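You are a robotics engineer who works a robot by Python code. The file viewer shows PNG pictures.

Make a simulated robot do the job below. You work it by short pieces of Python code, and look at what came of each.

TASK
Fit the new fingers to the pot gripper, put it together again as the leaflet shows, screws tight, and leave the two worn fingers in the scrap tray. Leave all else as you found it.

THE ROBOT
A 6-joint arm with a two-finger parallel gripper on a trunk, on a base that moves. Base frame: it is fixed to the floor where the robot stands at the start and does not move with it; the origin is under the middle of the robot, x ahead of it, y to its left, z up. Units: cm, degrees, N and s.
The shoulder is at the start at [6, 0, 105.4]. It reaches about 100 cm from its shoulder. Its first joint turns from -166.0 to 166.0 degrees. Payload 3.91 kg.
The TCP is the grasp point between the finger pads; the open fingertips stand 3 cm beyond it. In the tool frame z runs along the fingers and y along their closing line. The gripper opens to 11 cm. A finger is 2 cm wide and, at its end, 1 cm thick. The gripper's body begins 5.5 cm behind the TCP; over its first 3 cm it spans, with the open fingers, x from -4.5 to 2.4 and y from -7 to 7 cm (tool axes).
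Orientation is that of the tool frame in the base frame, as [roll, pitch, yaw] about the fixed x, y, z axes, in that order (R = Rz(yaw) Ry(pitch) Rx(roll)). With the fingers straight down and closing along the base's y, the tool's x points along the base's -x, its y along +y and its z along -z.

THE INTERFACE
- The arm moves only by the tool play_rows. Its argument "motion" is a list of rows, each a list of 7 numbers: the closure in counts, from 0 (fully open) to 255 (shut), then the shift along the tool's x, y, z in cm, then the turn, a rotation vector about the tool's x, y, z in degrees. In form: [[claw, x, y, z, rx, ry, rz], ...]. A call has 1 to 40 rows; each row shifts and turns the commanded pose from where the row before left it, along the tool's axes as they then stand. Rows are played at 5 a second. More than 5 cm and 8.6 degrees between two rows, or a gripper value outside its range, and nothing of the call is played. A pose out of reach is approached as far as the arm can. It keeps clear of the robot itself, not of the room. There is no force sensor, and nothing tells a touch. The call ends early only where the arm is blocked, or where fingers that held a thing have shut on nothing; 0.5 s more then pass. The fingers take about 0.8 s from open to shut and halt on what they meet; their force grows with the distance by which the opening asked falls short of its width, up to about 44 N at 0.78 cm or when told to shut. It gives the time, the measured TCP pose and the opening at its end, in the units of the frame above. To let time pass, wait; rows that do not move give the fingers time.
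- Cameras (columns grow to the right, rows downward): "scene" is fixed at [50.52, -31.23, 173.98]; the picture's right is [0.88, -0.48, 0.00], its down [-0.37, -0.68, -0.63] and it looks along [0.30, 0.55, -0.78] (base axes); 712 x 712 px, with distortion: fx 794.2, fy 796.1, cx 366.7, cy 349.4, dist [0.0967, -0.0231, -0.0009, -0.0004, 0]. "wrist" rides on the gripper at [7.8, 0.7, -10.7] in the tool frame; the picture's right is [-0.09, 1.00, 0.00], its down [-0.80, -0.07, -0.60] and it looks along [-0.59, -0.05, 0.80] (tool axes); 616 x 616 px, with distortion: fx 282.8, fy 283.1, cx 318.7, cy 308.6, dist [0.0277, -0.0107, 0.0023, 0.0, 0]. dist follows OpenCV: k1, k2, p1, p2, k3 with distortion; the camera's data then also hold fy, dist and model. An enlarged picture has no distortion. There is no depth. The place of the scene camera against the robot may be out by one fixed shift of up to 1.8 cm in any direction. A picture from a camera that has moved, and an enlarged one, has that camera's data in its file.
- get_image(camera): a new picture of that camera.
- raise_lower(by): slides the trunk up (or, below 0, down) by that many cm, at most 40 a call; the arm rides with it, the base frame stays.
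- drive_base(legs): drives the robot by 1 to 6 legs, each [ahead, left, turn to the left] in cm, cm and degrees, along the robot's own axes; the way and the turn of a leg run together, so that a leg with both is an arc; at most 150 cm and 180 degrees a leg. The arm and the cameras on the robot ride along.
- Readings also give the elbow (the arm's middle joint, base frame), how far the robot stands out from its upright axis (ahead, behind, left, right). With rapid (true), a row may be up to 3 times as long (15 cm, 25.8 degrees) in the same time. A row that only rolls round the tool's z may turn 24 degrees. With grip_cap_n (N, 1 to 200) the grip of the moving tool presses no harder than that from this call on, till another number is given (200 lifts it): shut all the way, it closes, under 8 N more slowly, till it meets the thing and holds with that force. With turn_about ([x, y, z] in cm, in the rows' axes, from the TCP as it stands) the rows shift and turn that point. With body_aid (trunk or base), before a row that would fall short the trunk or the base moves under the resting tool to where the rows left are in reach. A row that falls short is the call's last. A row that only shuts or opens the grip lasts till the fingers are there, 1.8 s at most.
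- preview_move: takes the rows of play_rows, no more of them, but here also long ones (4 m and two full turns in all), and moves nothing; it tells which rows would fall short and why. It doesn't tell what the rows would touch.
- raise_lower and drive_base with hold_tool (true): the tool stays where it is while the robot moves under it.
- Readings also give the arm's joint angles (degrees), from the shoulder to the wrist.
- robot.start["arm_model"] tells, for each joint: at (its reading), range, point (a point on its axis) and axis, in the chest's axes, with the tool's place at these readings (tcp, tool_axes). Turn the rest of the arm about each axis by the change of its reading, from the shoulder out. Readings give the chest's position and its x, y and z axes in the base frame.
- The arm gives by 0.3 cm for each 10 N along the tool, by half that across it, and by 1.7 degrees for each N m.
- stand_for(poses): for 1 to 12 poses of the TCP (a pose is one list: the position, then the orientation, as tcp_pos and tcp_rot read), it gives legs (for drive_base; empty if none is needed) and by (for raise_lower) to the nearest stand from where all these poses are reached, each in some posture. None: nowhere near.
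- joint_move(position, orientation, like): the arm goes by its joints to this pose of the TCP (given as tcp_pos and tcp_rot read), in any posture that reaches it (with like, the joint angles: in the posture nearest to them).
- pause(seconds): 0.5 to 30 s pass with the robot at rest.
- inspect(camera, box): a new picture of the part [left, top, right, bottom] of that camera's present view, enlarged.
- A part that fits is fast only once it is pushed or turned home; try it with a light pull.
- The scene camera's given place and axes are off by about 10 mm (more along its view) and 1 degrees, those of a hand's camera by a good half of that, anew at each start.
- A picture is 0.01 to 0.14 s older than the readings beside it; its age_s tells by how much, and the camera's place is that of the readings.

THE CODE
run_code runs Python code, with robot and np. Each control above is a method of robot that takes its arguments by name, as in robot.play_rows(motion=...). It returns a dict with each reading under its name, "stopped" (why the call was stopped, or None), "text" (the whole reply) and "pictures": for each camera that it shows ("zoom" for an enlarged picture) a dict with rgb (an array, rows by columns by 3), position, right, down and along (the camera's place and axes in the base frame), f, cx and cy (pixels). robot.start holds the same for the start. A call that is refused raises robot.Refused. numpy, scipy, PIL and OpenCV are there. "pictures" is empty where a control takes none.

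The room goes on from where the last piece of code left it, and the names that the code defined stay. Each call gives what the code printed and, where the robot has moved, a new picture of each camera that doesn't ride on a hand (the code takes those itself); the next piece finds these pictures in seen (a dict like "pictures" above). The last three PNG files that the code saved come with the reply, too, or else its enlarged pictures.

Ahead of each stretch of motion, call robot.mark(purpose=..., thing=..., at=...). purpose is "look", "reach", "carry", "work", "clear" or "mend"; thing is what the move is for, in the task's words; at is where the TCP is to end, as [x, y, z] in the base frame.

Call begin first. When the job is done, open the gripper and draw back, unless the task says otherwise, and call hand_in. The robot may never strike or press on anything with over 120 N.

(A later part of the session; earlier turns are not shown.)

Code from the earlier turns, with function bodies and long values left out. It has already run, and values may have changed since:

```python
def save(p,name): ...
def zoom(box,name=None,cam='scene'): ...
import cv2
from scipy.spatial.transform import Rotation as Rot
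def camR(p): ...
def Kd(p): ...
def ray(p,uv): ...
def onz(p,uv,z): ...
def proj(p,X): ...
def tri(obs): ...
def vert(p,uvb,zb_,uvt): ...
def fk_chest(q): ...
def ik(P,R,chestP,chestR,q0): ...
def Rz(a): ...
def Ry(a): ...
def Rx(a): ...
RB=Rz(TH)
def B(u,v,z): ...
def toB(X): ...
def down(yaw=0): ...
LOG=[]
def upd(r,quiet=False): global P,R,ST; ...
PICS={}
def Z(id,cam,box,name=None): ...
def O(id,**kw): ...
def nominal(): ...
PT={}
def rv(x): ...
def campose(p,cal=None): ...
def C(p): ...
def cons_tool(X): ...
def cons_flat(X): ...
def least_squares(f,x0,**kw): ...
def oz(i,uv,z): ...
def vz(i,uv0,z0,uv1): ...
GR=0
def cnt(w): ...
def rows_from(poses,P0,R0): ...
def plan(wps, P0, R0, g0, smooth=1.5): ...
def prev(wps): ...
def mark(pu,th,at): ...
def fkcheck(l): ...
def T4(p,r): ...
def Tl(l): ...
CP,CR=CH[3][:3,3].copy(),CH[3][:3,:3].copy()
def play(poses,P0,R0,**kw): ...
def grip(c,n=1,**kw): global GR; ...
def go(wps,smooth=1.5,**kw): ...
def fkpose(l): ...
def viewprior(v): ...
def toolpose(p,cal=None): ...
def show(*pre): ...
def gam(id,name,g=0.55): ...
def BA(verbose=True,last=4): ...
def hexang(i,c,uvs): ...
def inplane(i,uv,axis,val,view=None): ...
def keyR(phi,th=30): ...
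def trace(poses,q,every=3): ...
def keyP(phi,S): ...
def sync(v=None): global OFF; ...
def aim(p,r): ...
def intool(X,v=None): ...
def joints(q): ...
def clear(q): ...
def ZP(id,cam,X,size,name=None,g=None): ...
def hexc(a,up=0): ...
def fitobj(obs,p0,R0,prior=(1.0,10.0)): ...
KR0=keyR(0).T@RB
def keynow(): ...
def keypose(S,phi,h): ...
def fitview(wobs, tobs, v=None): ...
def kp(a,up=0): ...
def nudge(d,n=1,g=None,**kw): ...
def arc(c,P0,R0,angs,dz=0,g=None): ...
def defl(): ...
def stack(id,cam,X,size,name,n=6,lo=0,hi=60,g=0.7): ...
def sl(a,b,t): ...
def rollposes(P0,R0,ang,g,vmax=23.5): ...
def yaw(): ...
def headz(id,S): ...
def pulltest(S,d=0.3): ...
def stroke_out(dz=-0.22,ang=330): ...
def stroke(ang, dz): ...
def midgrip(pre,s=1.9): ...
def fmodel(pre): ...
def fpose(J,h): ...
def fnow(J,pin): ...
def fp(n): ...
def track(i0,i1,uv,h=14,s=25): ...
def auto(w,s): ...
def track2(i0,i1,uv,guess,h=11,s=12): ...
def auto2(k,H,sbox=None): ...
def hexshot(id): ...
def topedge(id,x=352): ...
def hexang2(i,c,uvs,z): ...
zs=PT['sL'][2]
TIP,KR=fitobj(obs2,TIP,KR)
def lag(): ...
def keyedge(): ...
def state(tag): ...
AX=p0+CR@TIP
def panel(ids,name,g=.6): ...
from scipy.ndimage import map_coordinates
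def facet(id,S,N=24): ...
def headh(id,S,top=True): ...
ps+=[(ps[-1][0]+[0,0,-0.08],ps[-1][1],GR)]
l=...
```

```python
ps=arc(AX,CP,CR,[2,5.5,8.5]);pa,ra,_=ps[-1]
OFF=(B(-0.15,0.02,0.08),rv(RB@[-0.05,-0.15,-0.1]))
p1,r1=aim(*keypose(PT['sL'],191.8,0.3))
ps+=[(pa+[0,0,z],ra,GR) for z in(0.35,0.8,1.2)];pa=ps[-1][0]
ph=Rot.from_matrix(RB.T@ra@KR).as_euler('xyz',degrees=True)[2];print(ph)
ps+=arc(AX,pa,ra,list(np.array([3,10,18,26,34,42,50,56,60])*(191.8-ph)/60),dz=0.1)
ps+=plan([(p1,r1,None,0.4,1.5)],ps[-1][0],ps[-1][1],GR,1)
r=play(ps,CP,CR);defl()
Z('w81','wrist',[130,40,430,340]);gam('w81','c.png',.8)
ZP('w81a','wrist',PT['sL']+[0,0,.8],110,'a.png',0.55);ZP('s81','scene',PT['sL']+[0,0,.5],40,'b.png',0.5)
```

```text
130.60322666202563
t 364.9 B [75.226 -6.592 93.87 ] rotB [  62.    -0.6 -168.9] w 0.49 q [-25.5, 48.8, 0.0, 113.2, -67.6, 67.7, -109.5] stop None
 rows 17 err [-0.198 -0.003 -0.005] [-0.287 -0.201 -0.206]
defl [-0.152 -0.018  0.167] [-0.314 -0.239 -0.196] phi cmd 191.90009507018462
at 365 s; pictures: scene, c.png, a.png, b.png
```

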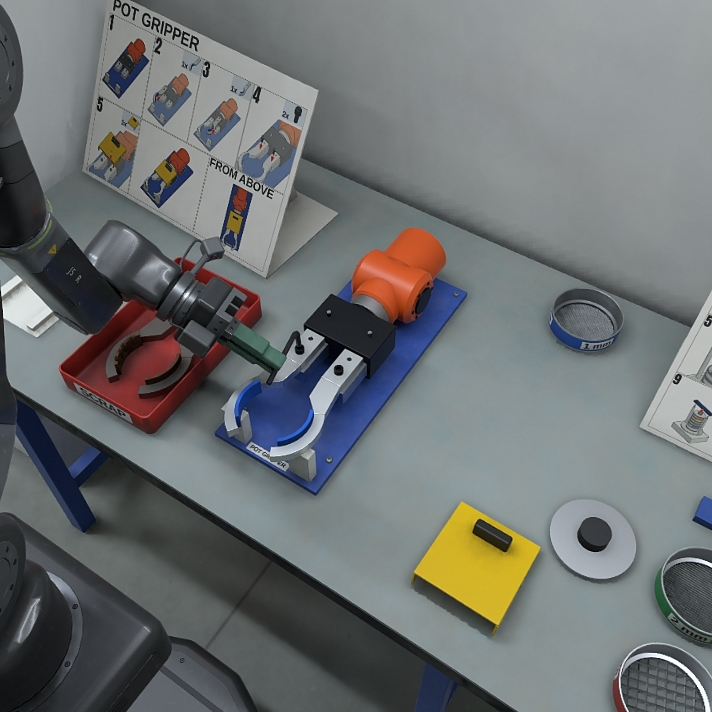

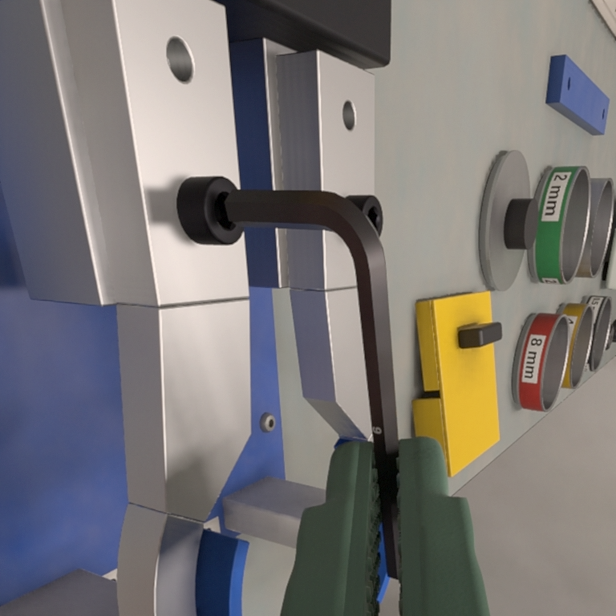

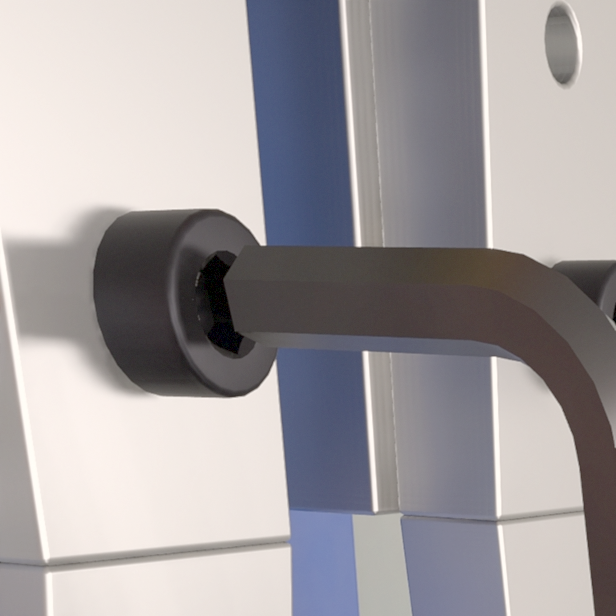

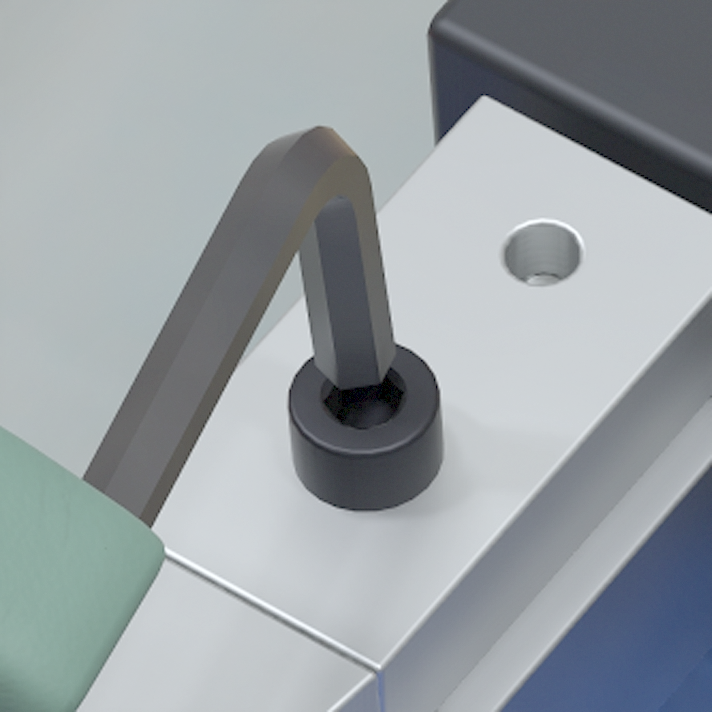

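```python
fitview([('w81a','sL',(227,304)),('w81a','nLsI',(290,542)),('w81a','nLsO',(47,563)),('w81','nLp',(180,60)),('w81','scrFR',(270.5,423)),('w81a','nRsI',(498,519)),('w81a','nRp',(563,45))],[])
obs=[('w81a',hexc(120),(224,279)),('w81a',hexc(60),(234,331)),('w81a',hexc(180),(246,246)),('w81a',hexc(0),(264,347)),
('s81',hexc(60),(315,362)),('s81',hexc(0),(339,389)),('s81',hexc(300),(380,384)),('s81',hexc(240),(396,352)),('w81',[4.47,-.3,3.17],(377,430.5)),
('s81',[[2,.3,3.17-.173],[8,.3,3.17-.173]],(151,526)),('s81',[[2,-.3,3.17+.173],[8,-.3,3.17+.173]],(82,479)),
('w81a',[hexc(180),hexc(180,2)],(490,249)),('w81a',[hexc(0),hexc(0,2)],(480,356)),('s81',[hexc(240),hexc(240,2)],(374,200)),('s81',[hexc(60),hexc(60,2)],(299,255))]
TIP,KR=fitobj(obs,TIP,KR);keynow();show('sL');print(TIP,TIP+KR@[6,0,3.17]);print(facet('w81a',PT['sL']))
```

```text
res [ 1.6  1.2 -0.1 -0.6 -0.2 -0.5 -0.5 -0.1  0.4  1.   0.1  0.9 -1.7 -1.3] [ 0.008 -0.038 -0.018  0.055  0.024 -0.041]
off [-0.131 -0.044  0.026] [-0.232 -0.191 -0.175]
fit res [-0.2  0.4  0.8 -0.1 -1.1 -0.   1.4  0.3 -0.1  0.9 -0.1 -0.4 -0.5 -0.7
 -0.6  0.2 -1.8  1.2  0.6  0.2  1.3 -0.2 -0.2 -0.1] d [ 0.065  0.022 -0.231  1.534  0.798  0.901]
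tip [81.645 -7.62  89.548] rot [   1.727    0.785 -167.362]
sL [81.597 -7.736 89.166]
[ 6.087 -2.754  3.954] [ 0.011 -0.056  2.589]
(19, np.float64(8.1), 49, np.float64(0.655))
at 365 s; pictures: none, as the robot has not moved
```

```python
print(hexang2('w81a',(227,304),[(216,251),(237,354)],zs))
r=go([(*aim(*keypose(PT['sL'],191.8,0.15)),None,0.3,1.2)],smooth=1);defl()
Z('w82','wrist',[130,40,430,340])
ZP('w82a','wrist',PT['sL']+[0,0,.8],110,'a.png',0.55);ZP('s82','scene',PT['sL']+[0,0,.5],40,'b.png',0.5)
```

```text
(array([ 8.2, 12.8]), np.float64(10.5))
t 365.8 B [75.246 -6.682 93.98 ] rotB [  60.    -1.2 -169.7] w 0.49 q [-25.0, 48.1, 0.0, 112.6, -65.7, 66.5, -111.7] stop None
 rows 3 err [-0.232  0.05   0.186] [ 0.043 -0.373 -0.217]
defl [-0.179  0.004  0.219] [ 0.068 -0.4   -0.265] phi cmd 191.97561865123308
at 366 s; pictures: scene, a.png, b.png
```

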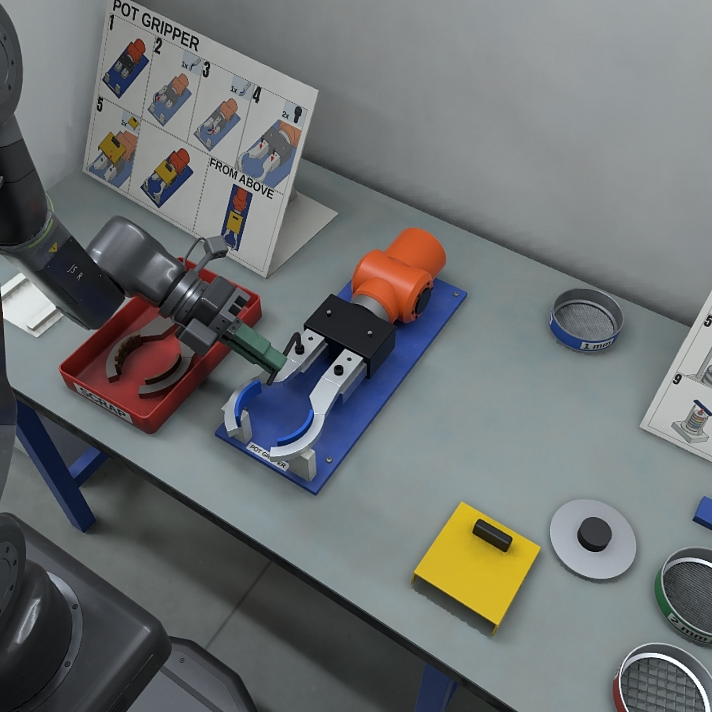

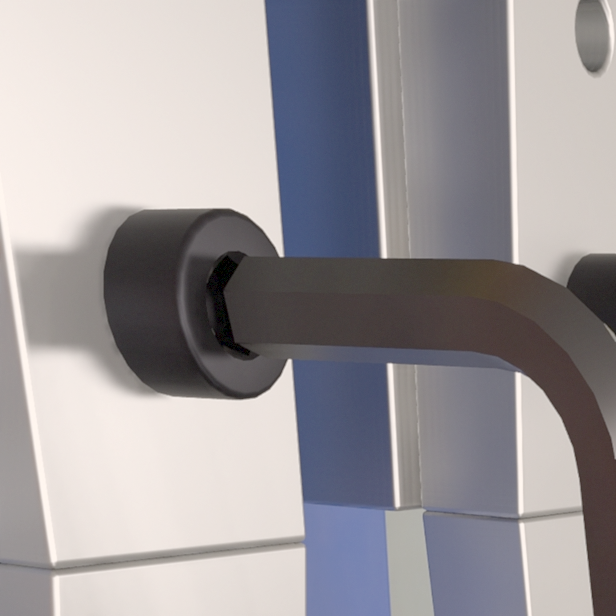

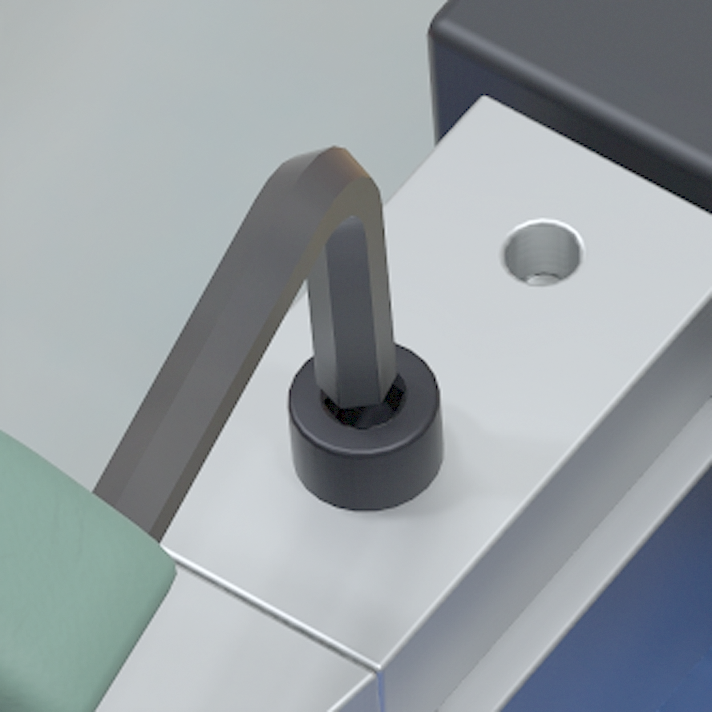

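```python
fitview([('w82a','sL',(238,305)),('w82a','nLsI',(304,542)),('w82a','nLsO',(52,567)),('w82a','nRsI',(521,517)),('w82a','nRp',(594,33))],[('s82',kp(60),(316,382)),('s82',kp(0),(340,409)),('s82',kp(300),(381,404)),('s82',kp(240),(397,372))])
Pt,Rt=toolpose(len(LOG));d=Pt+Rt@TIP-PT['sL'];print(toB(d));assert np.linalg.norm(d[:2])<0.13
p0=CP+[-d[0],-d[1],0];h=d[2]+0.3
r=play([(p0,CR,GR)]+[(p0+[0,0,-h*k/3],CR,GR) for k in(1,2,3)],CP,CR);l0=state('tM0');print(facet('tM0',PT['sL']))
gam('tM0','a.png');ZP('s83','scene',PT['sL']+[0,0,.5],40,'b.png',0.5)
```

```text
res [ 1.   1.1 -0.  -0.1  0.9 -1.  -0.6  1.  -1.5 -1.8  0.5  0.1  0.4 -0.8
  0.  -0.5  0.2  0.7] [ 0.016 -0.039 -0.064  0.071  0.069 -0.037]
off [-0.16  -0.026  0.082] [ 0.164 -0.37  -0.126]
[-0.014  0.055  0.219]
t 366.9 B [75.288 -6.773 93.31 ] rotB [  60.1   -1.3 -169.7] w 0.49 q [-25.0, 48.9, 0.0, 112.6, -66.1, 66.2, -110.9] stop None
 rows 4 err [-0.204  0.014  0.035] [-0.073 -0.293 -0.214]
tM0 lag [ 0.011 -0.322 -0.187] [-0.187  0.098  0.178] w 0.49
(13, np.float64(10.1), 31, np.float64(0.655))
at 367 s; pictures: scene, a.png, b.png
```

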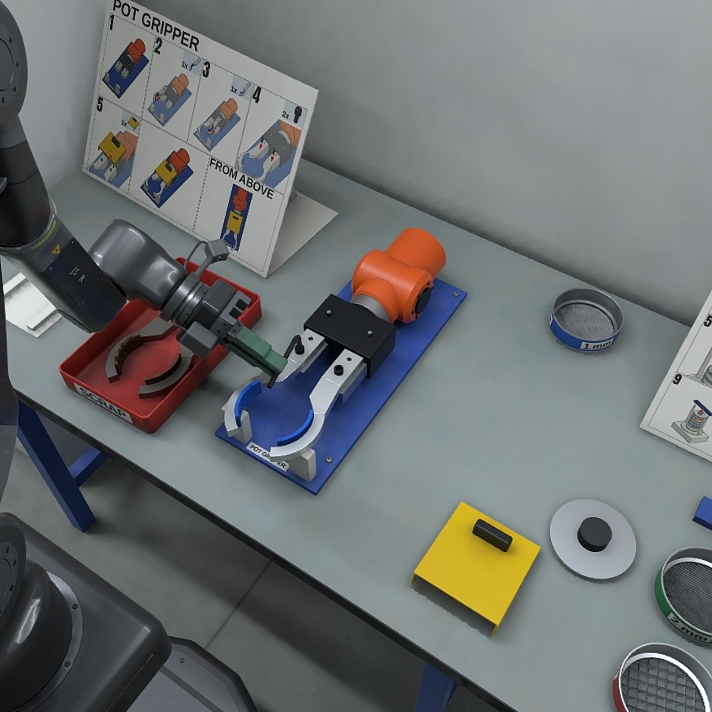

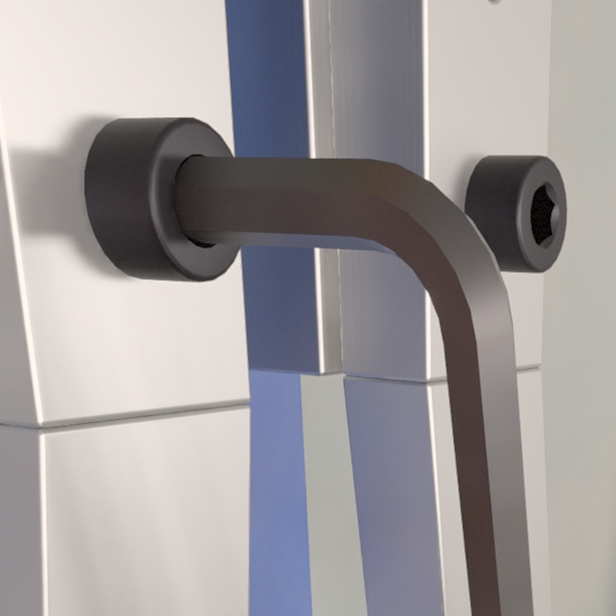

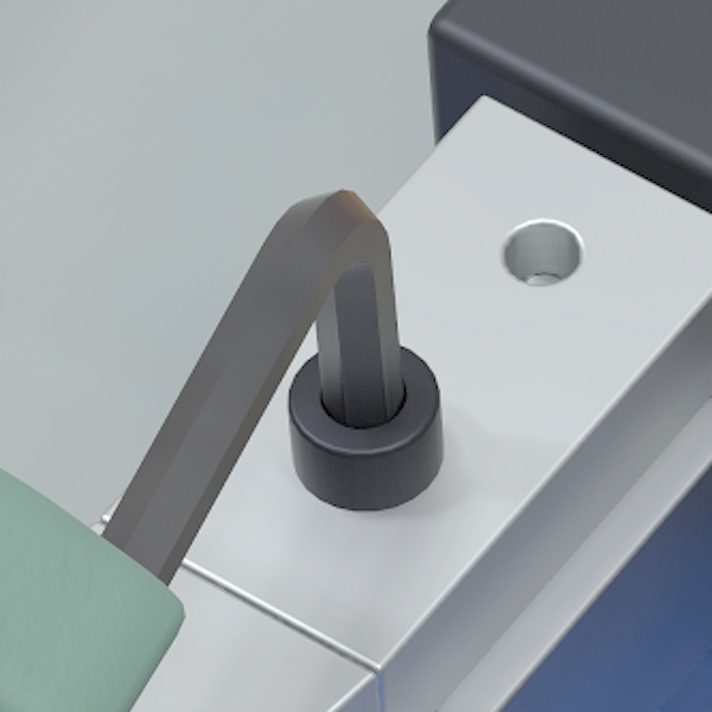

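```python
p0=CP+[0,0,-0.25];AX=p0+CR@TIP
r=play([(p0,CR,GR)]+arc(AX,p0,CR,[-2,-5,-8,-11,-14,-17,-19]),CP,CR);l=state('tM1');print('   facet',facet('tM1',PT['sL']))
panel(['tM0','tM1'],'a.png');panel(['tM0s','tM1s'],'b.png')
```

```text
t 368.7 B [75.748 -5.328 93.26 ] rotB [ 60.8  -2.3 172.1] w 0.5 q [-25.9, 53.1, 0.0, 99.3, -47.4, 78.3, -115.3] stop None
 rows 8 err [-0.385 -0.521  0.235] [-0.713  0.835  0.61 ]
tM1 lag [-0.743  0.709  0.709] [-0.386 -0.527  0.326] w 0.5
   facet (23, np.float64(6.1), 36, np.float64(0.655))
at 369 s; pictures: scene, a.png, b.png
```

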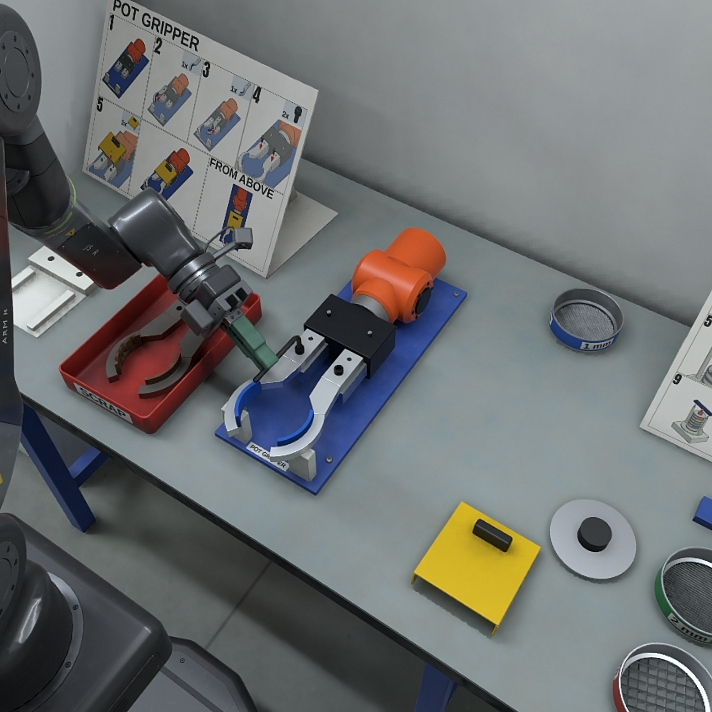

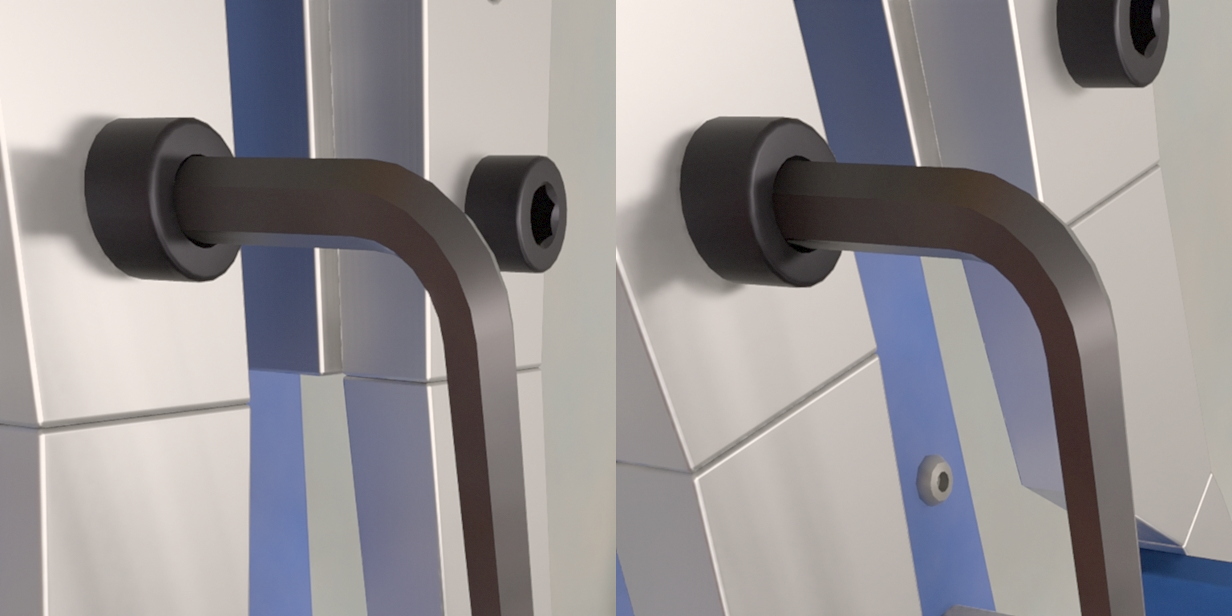

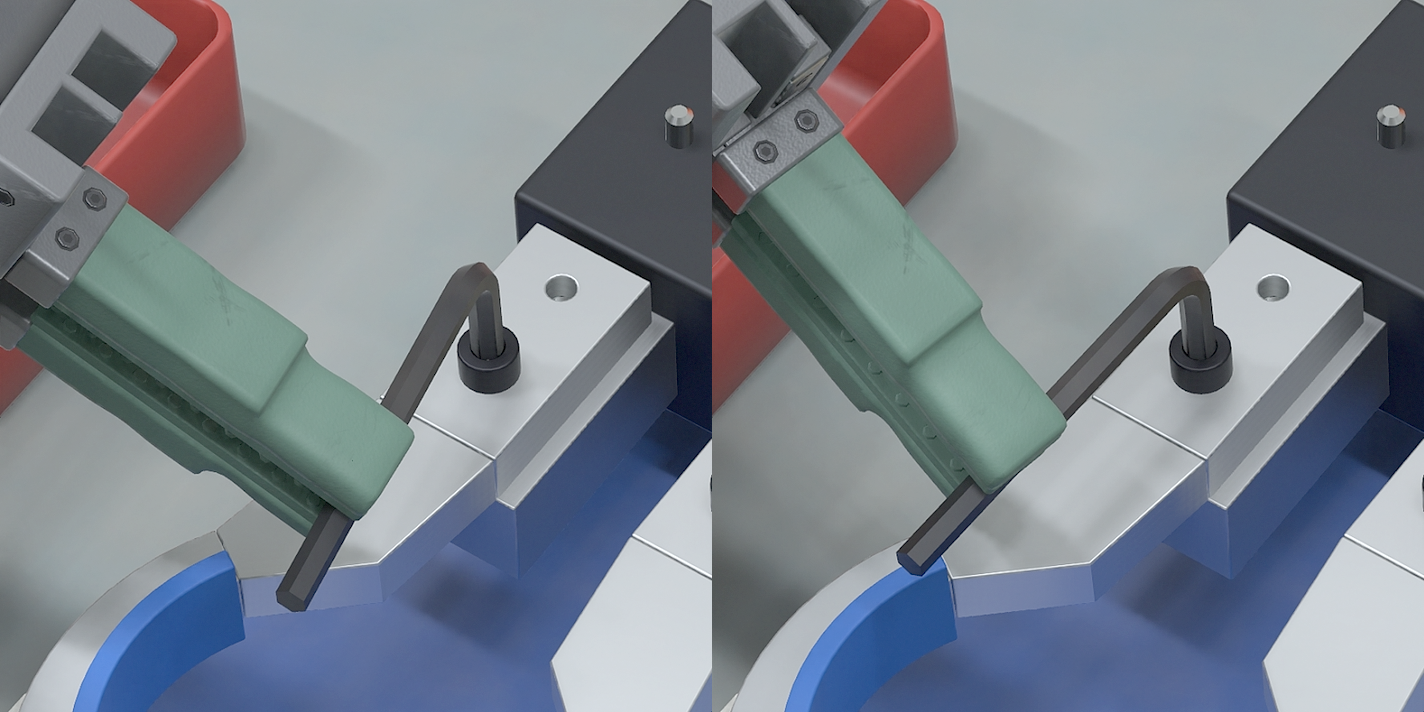

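```python
r=play(arc(AX,CP,CR,[2,5.5,9,11.5],dz=0.08),CP,CR);l=state('tM2');print('   facet',facet('tM2',PT['sL']))
TIP_OLD,KR_OLD=TIP.copy(),KR.copy()
TIP=np.array([6.45,-2.745,3.5]);KR=KR0.copy()
OFF=(B(-0.14,0.03,0.08),rv(RB@[0,-0.25,-0.15]))
p1,r1=aim(*keypose(PT['sL'],192.5,-0.42));print(CR.T@(p1-CP),Rot.from_matrix(CR.T@r1).as_rotvec(degrees=True))
panel(['tM1','tM2'],'a.png');panel(['tM1s','tM2s'],'b.png')
```

```text
t 369.9 B [75.482 -5.991 93.24 ] rotB [  60.2   -1.5 -177.5] w 0.48 q [-25.9, 50.7, 0.0, 107.0, -57.1, 71.0, -113.3] stop None
 rows 4 err [-0.184 -0.01   0.135] [-0.221 -0.085 -0.511]
tM2 lag [-0.289  0.    -0.506] [-0.276  0.013  0.119] w 0.48
   facet (27, np.float64(5.5), 33, np.float64(0.655))
[-0.658  0.48   1.489] [-0.123  9.002 -3.672]
at 370 s; pictures: scene, a.png, b.png
```

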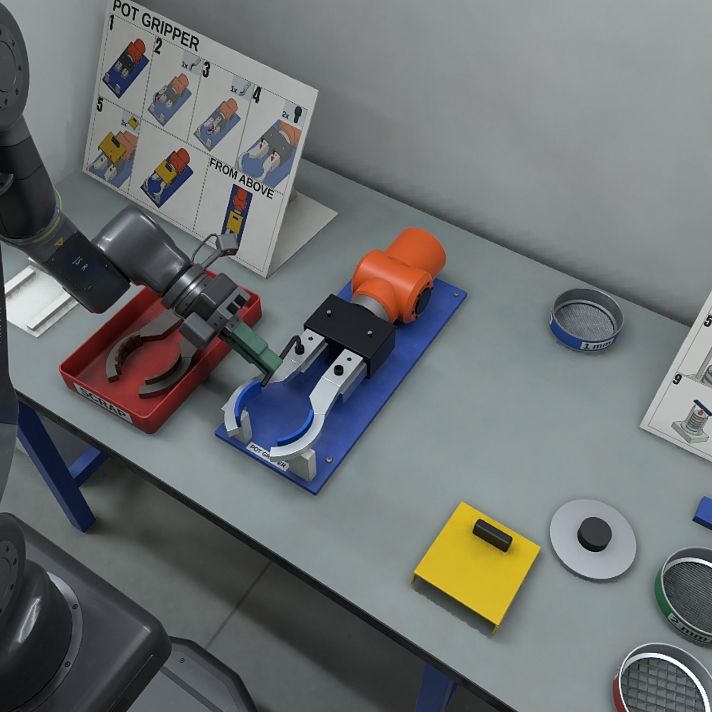

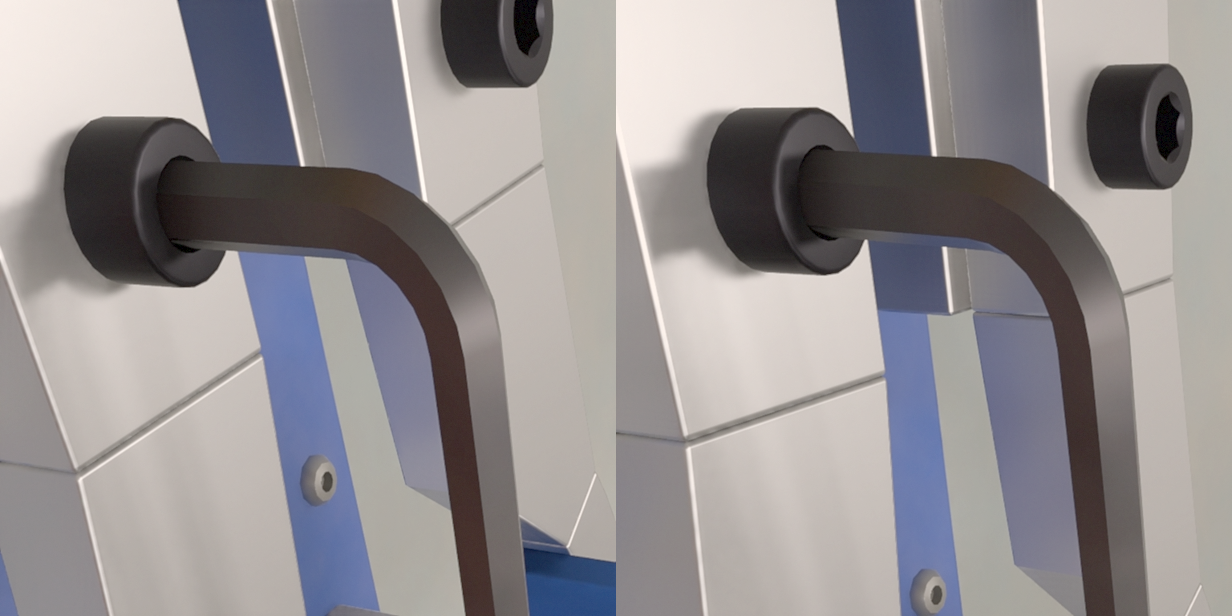

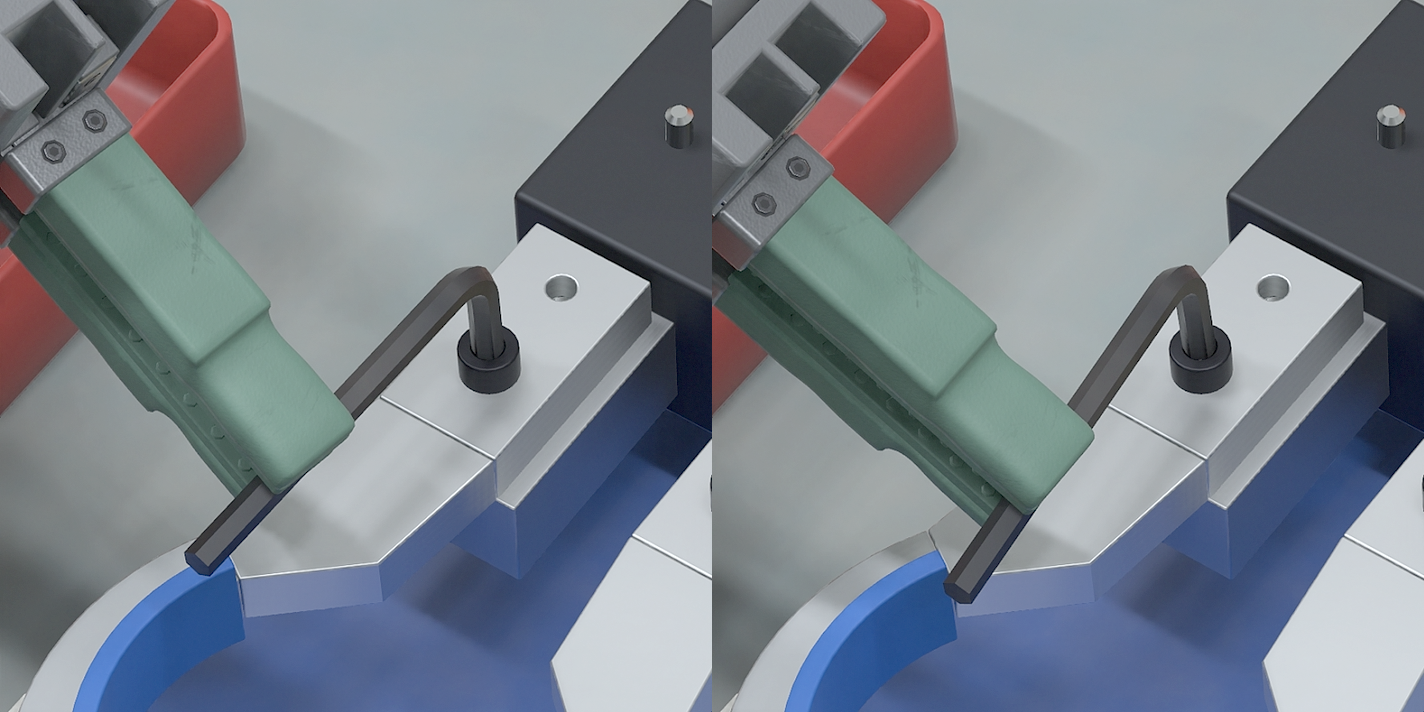

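```python
ps=[(CP,CR,255)]*2+[(CP+(p1-CP)*t,sl(CR,r1,t),255) for t in(0.12,0.3,0.5,0.7,0.88,1)]
r=play(ps,CP,CR,grip_cap_n=3);l=state('tM3');print('   facet',facet('tM3',PT['sL']))
panel(['tM2','tM3'],'a.png');panel(['tM2s','tM3s'],'b.png')
```

```text
t 371.7 B [74.931 -7.33  93.04 ] rotB [  59.9    0.  -167.7] w 0.6 q [-23.9, 48.7, 0.0, 115.1, -70.4, 64.1, -107.8] stop None
 rows 8 err [-0.15   0.213  0.247] [ 0.097 -0.228 -0.35 ]
tM3 lag [ 0.136 -0.151 -0.309] [-0.161  0.25   0.192] w 0.6
   facet (34, np.float64(5.0), 38, np.float64(0.655))
at 372 s; pictures: scene, a.png, b.png
```

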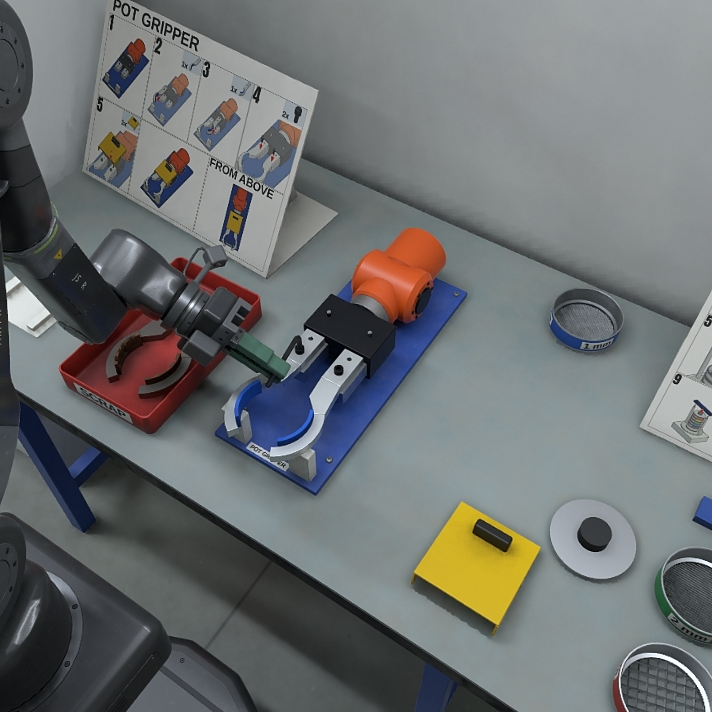

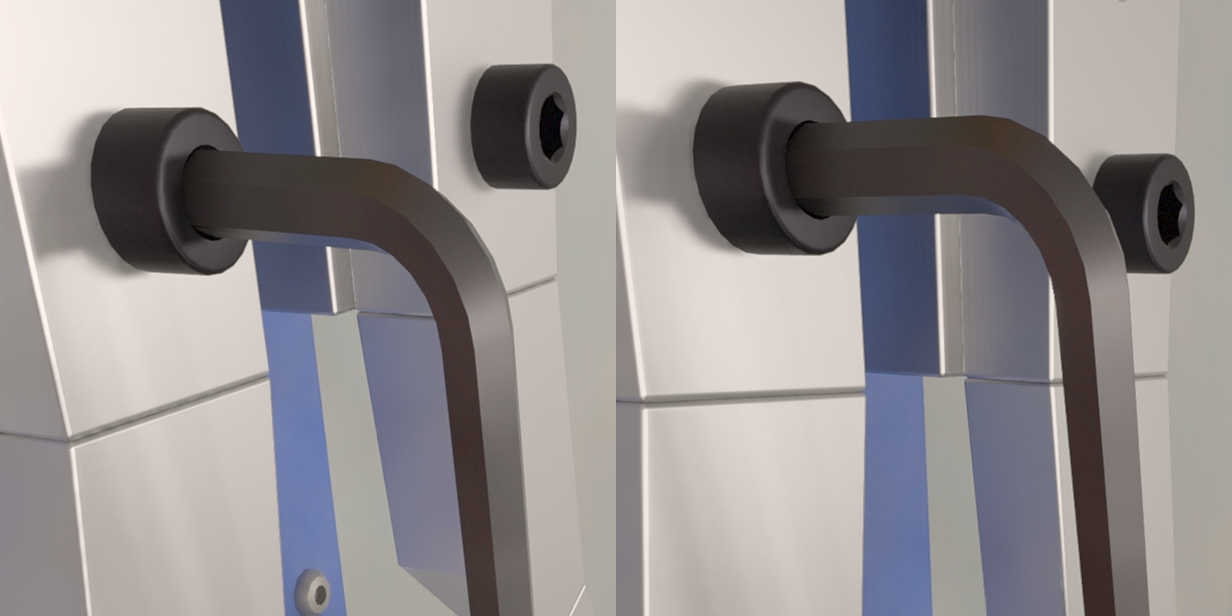

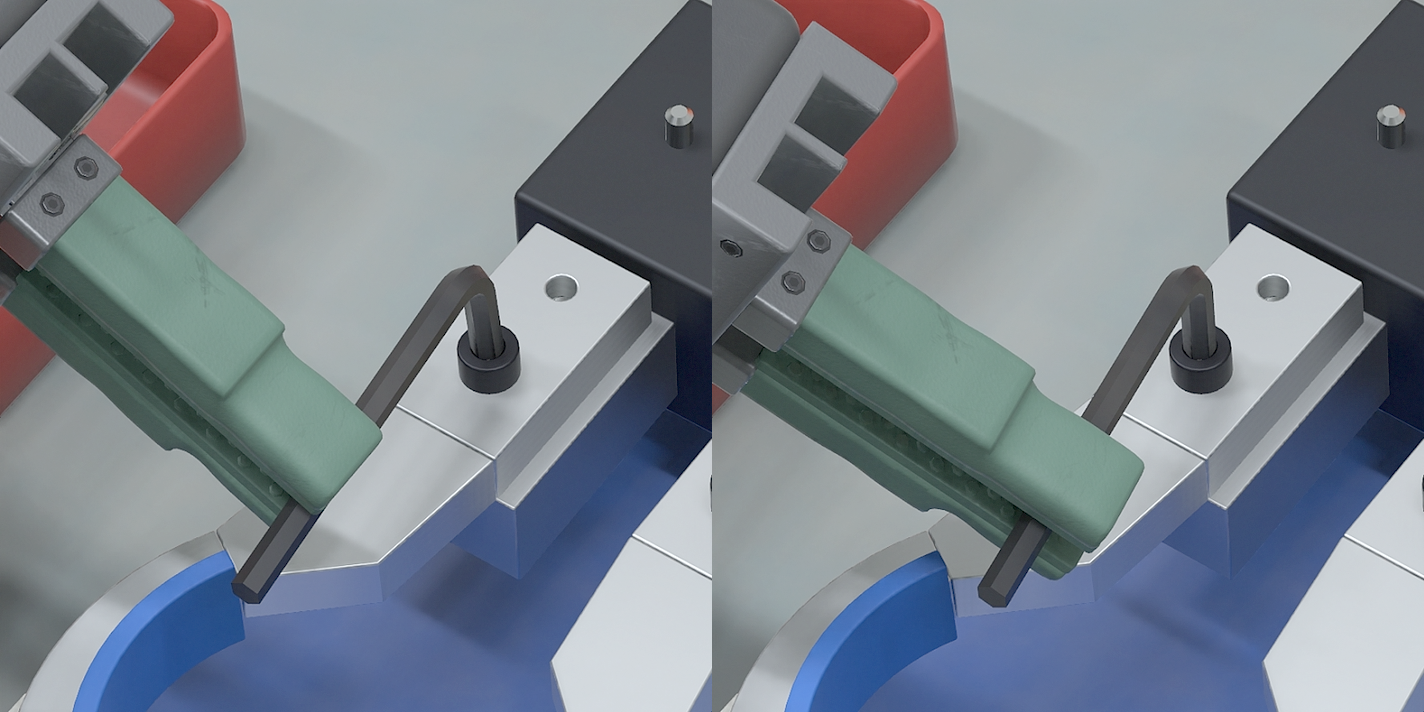

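```python
p0=CP+[0,0,-0.06];AX=p0+CR@TIP
r=play([(CP,CR,255),(p0,CR,255)]+arc(AX,p0,CR,[-2,-6,-10,-14,-17,-20,-23,-25]),CP,CR,grip_cap_n=200);l=state('tM4');print('   facet',facet('tM4',PT['sL']))
panel(['tM3','tM4'],'a.png');panel(['tM3s','tM4s'],'b.png')
```

```text
t 374.0 B [75.441 -5.265 92.88 ] rotB [ 60.5  -1.1 168.4] w 0.53 q [-25.5, 53.7, 0.0, 98.0, -44.7, 79.4, -113.8] stop None
 rows 10 err [-0.349 -0.508  0.147] [-0.365  0.952  0.756]
tM4 lag [-0.31   0.981  0.69 ] [-0.31  -0.568  0.135] w 0.53
   facet (14, np.float64(13.1), 43, np.float64(0.654))
at 374 s; pictures: scene, a.png, b.png
```

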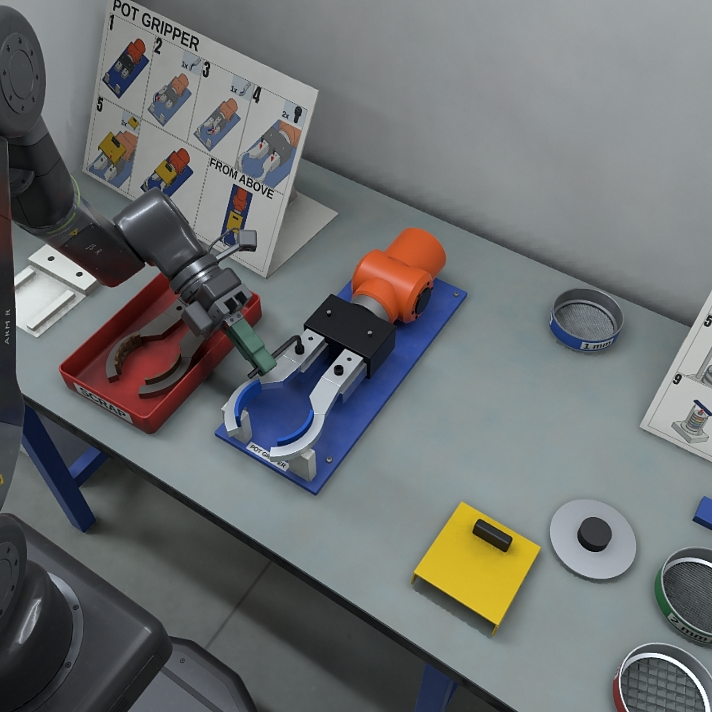

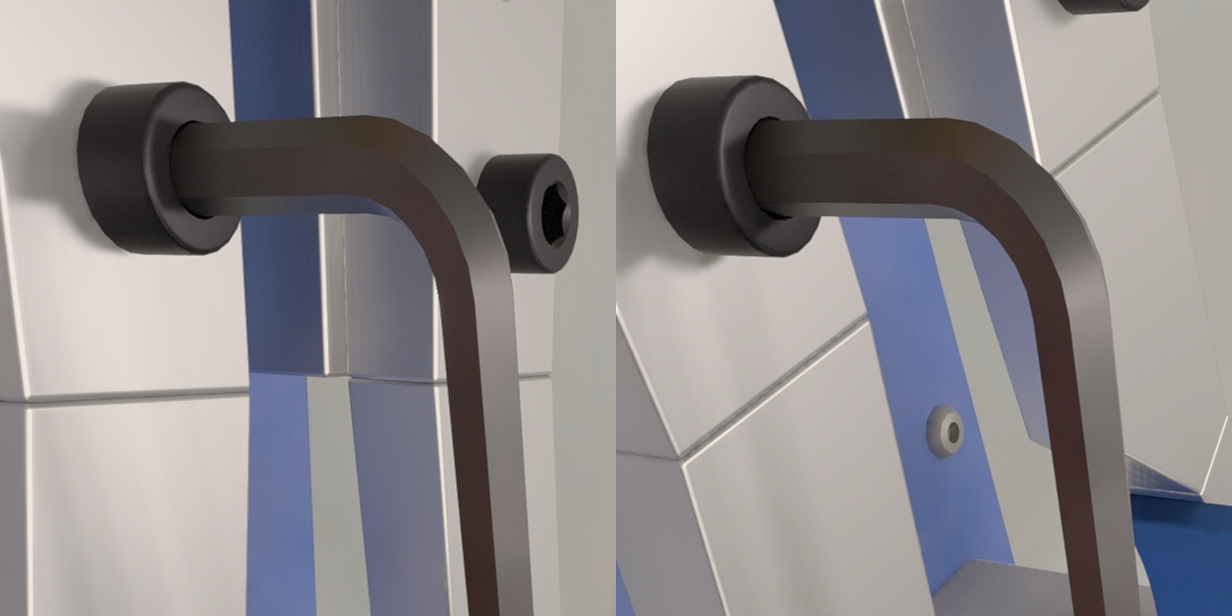

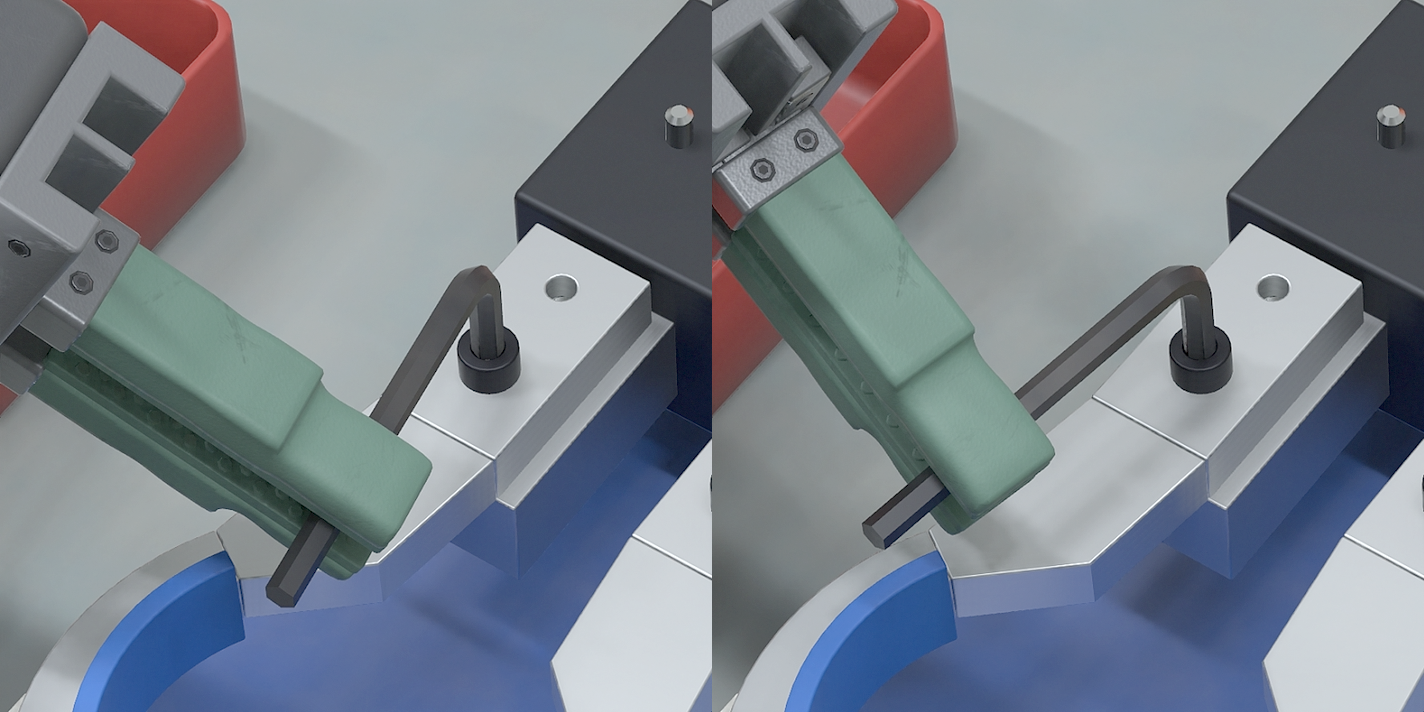

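```python
r=play(arc(AX,CP,CR,[-2,-4.5,-6]),CP,CR);l=state('tM5');print('   facet',facet('tM5',PT['sL']))
panel(['tM4','tM5'],'a.png');panel(['tM4s','tM5s'],'b.png')
```

```text
t 374.8 B [75.873 -4.737 92.87 ] rotB [ 60.6  -1.3 162.4] w 0.53 q [-25.0, 55.1, 0.0, 93.6, -39.9, 83.7, -113.9] stop None
 rows 3 err [-0.262 -0.584  0.137] [-0.297  1.206  0.759]
tM5 lag [-0.314  1.164  0.687] [-0.388 -0.599  0.122] w 0.53
   facet (28, np.float64(8.7), 28, np.float64(0.655))
at 375 s; pictures: scene, a.png, b.png
```

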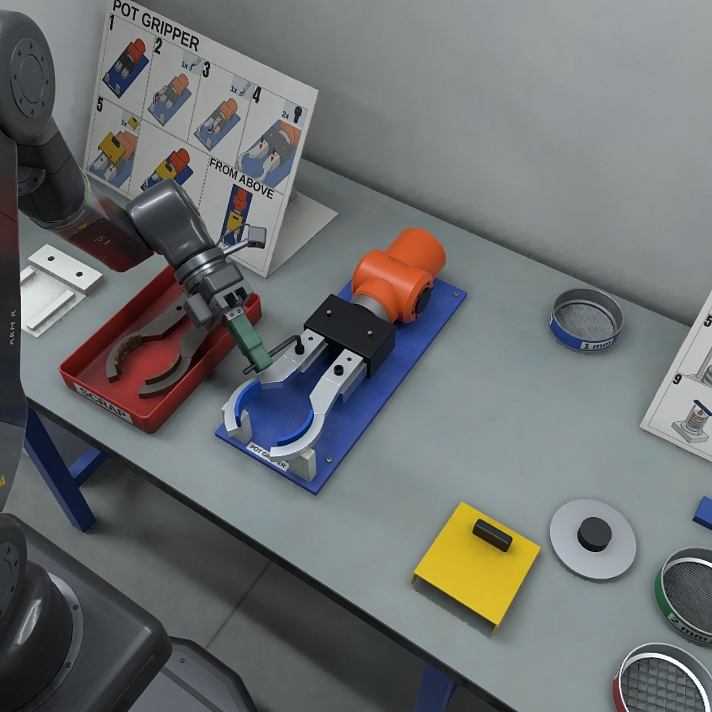

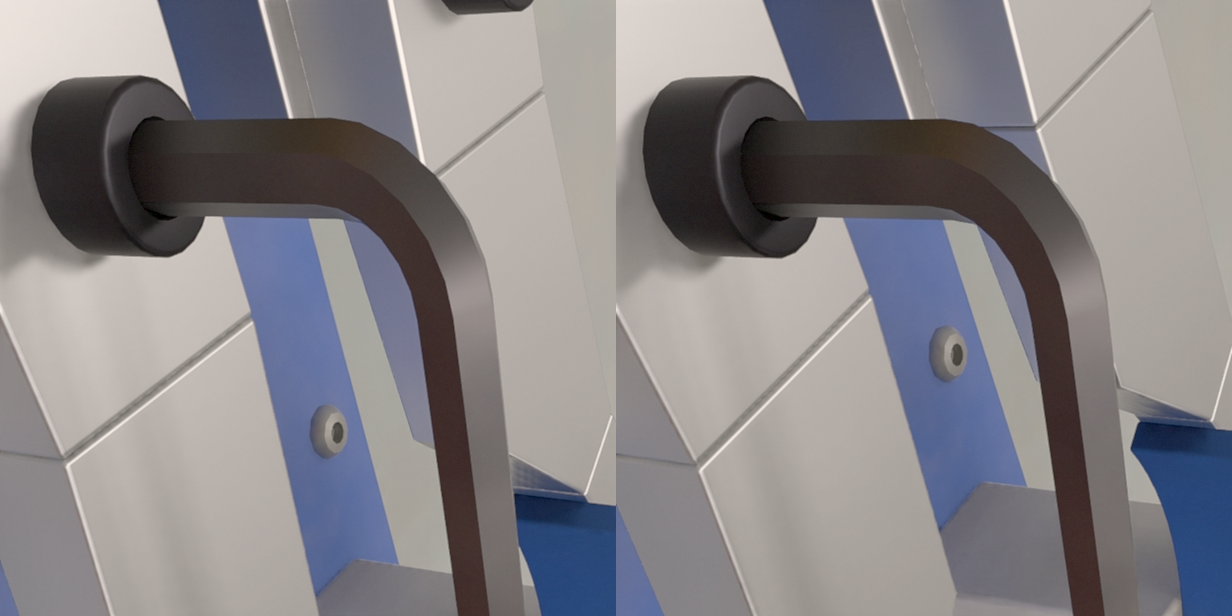

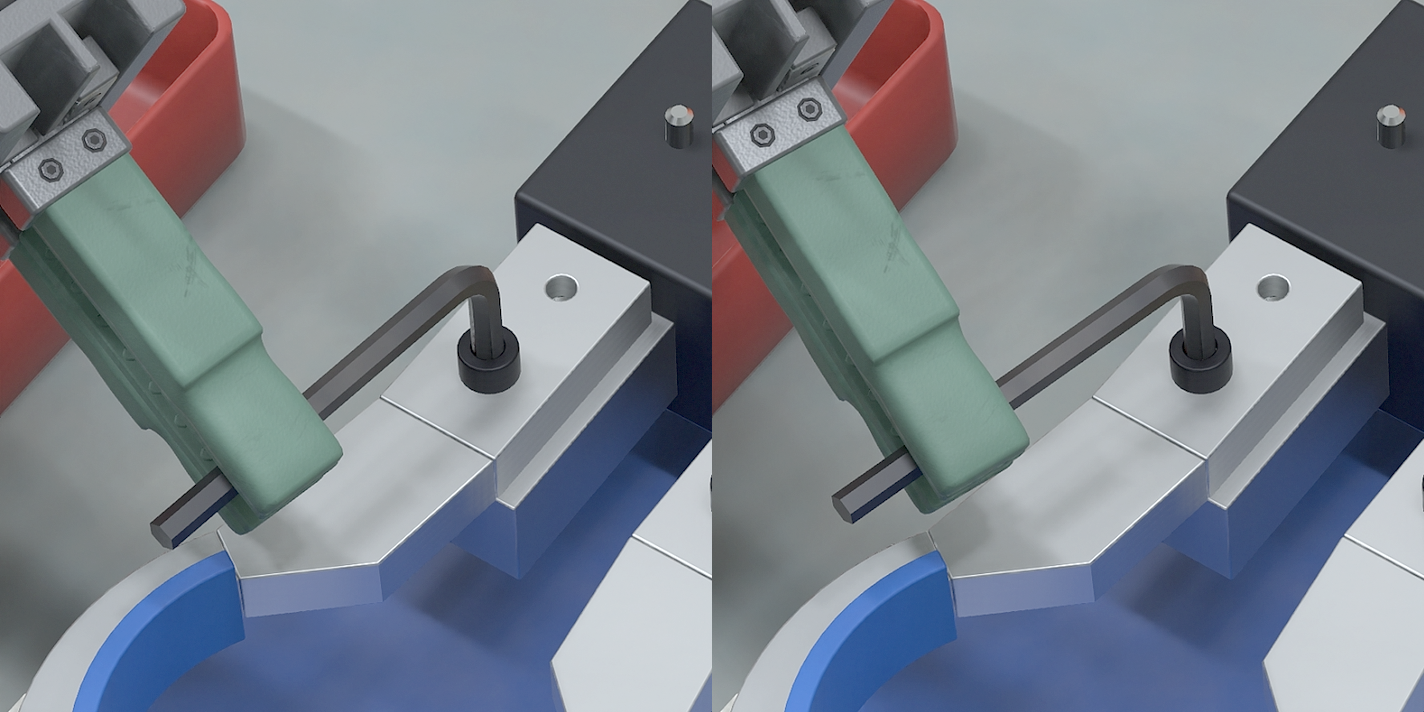

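```python
mark('clear','left screw',CP+[0,0,1.5])
ps=arc(AX,CP,CR,[2,6,10,12],dz=0.05);pa,ra,_=ps[-1]
ps+=[(pa+[0,0,z],ra,GR) for z in(0.3,0.8,1.3,1.5)]
r=play(ps,CP,CR);defl()
Z('w84','wrist',[130,40,430,340]);gam('w84','c.png',.8)
ZP('w84a','wrist',PT['sL']+[0,0,1.3],110,'a.png',0.55);ZP('s84','scene',PT['sL']+B(-3,0,2),90,'b.png',0.55)
```

```text
t 376.8 B [75.172 -5.427 94.31 ] rotB [ 59.8   0.  173.7] w 0.49 q [-26.1, 50.5, 0.0, 102.2, -48.8, 76.4, -113.6] stop None
 rows 8 err [-0.337 -0.034  0.027] [ 0.118 -0.259  0.05 ]
defl [-0.414  0.017  0.053] [ 0.028 -0.177 -0.129] phi cmd 173.65011613669705
at 377 s; pictures: scene, c.png, a.png, b.png
```

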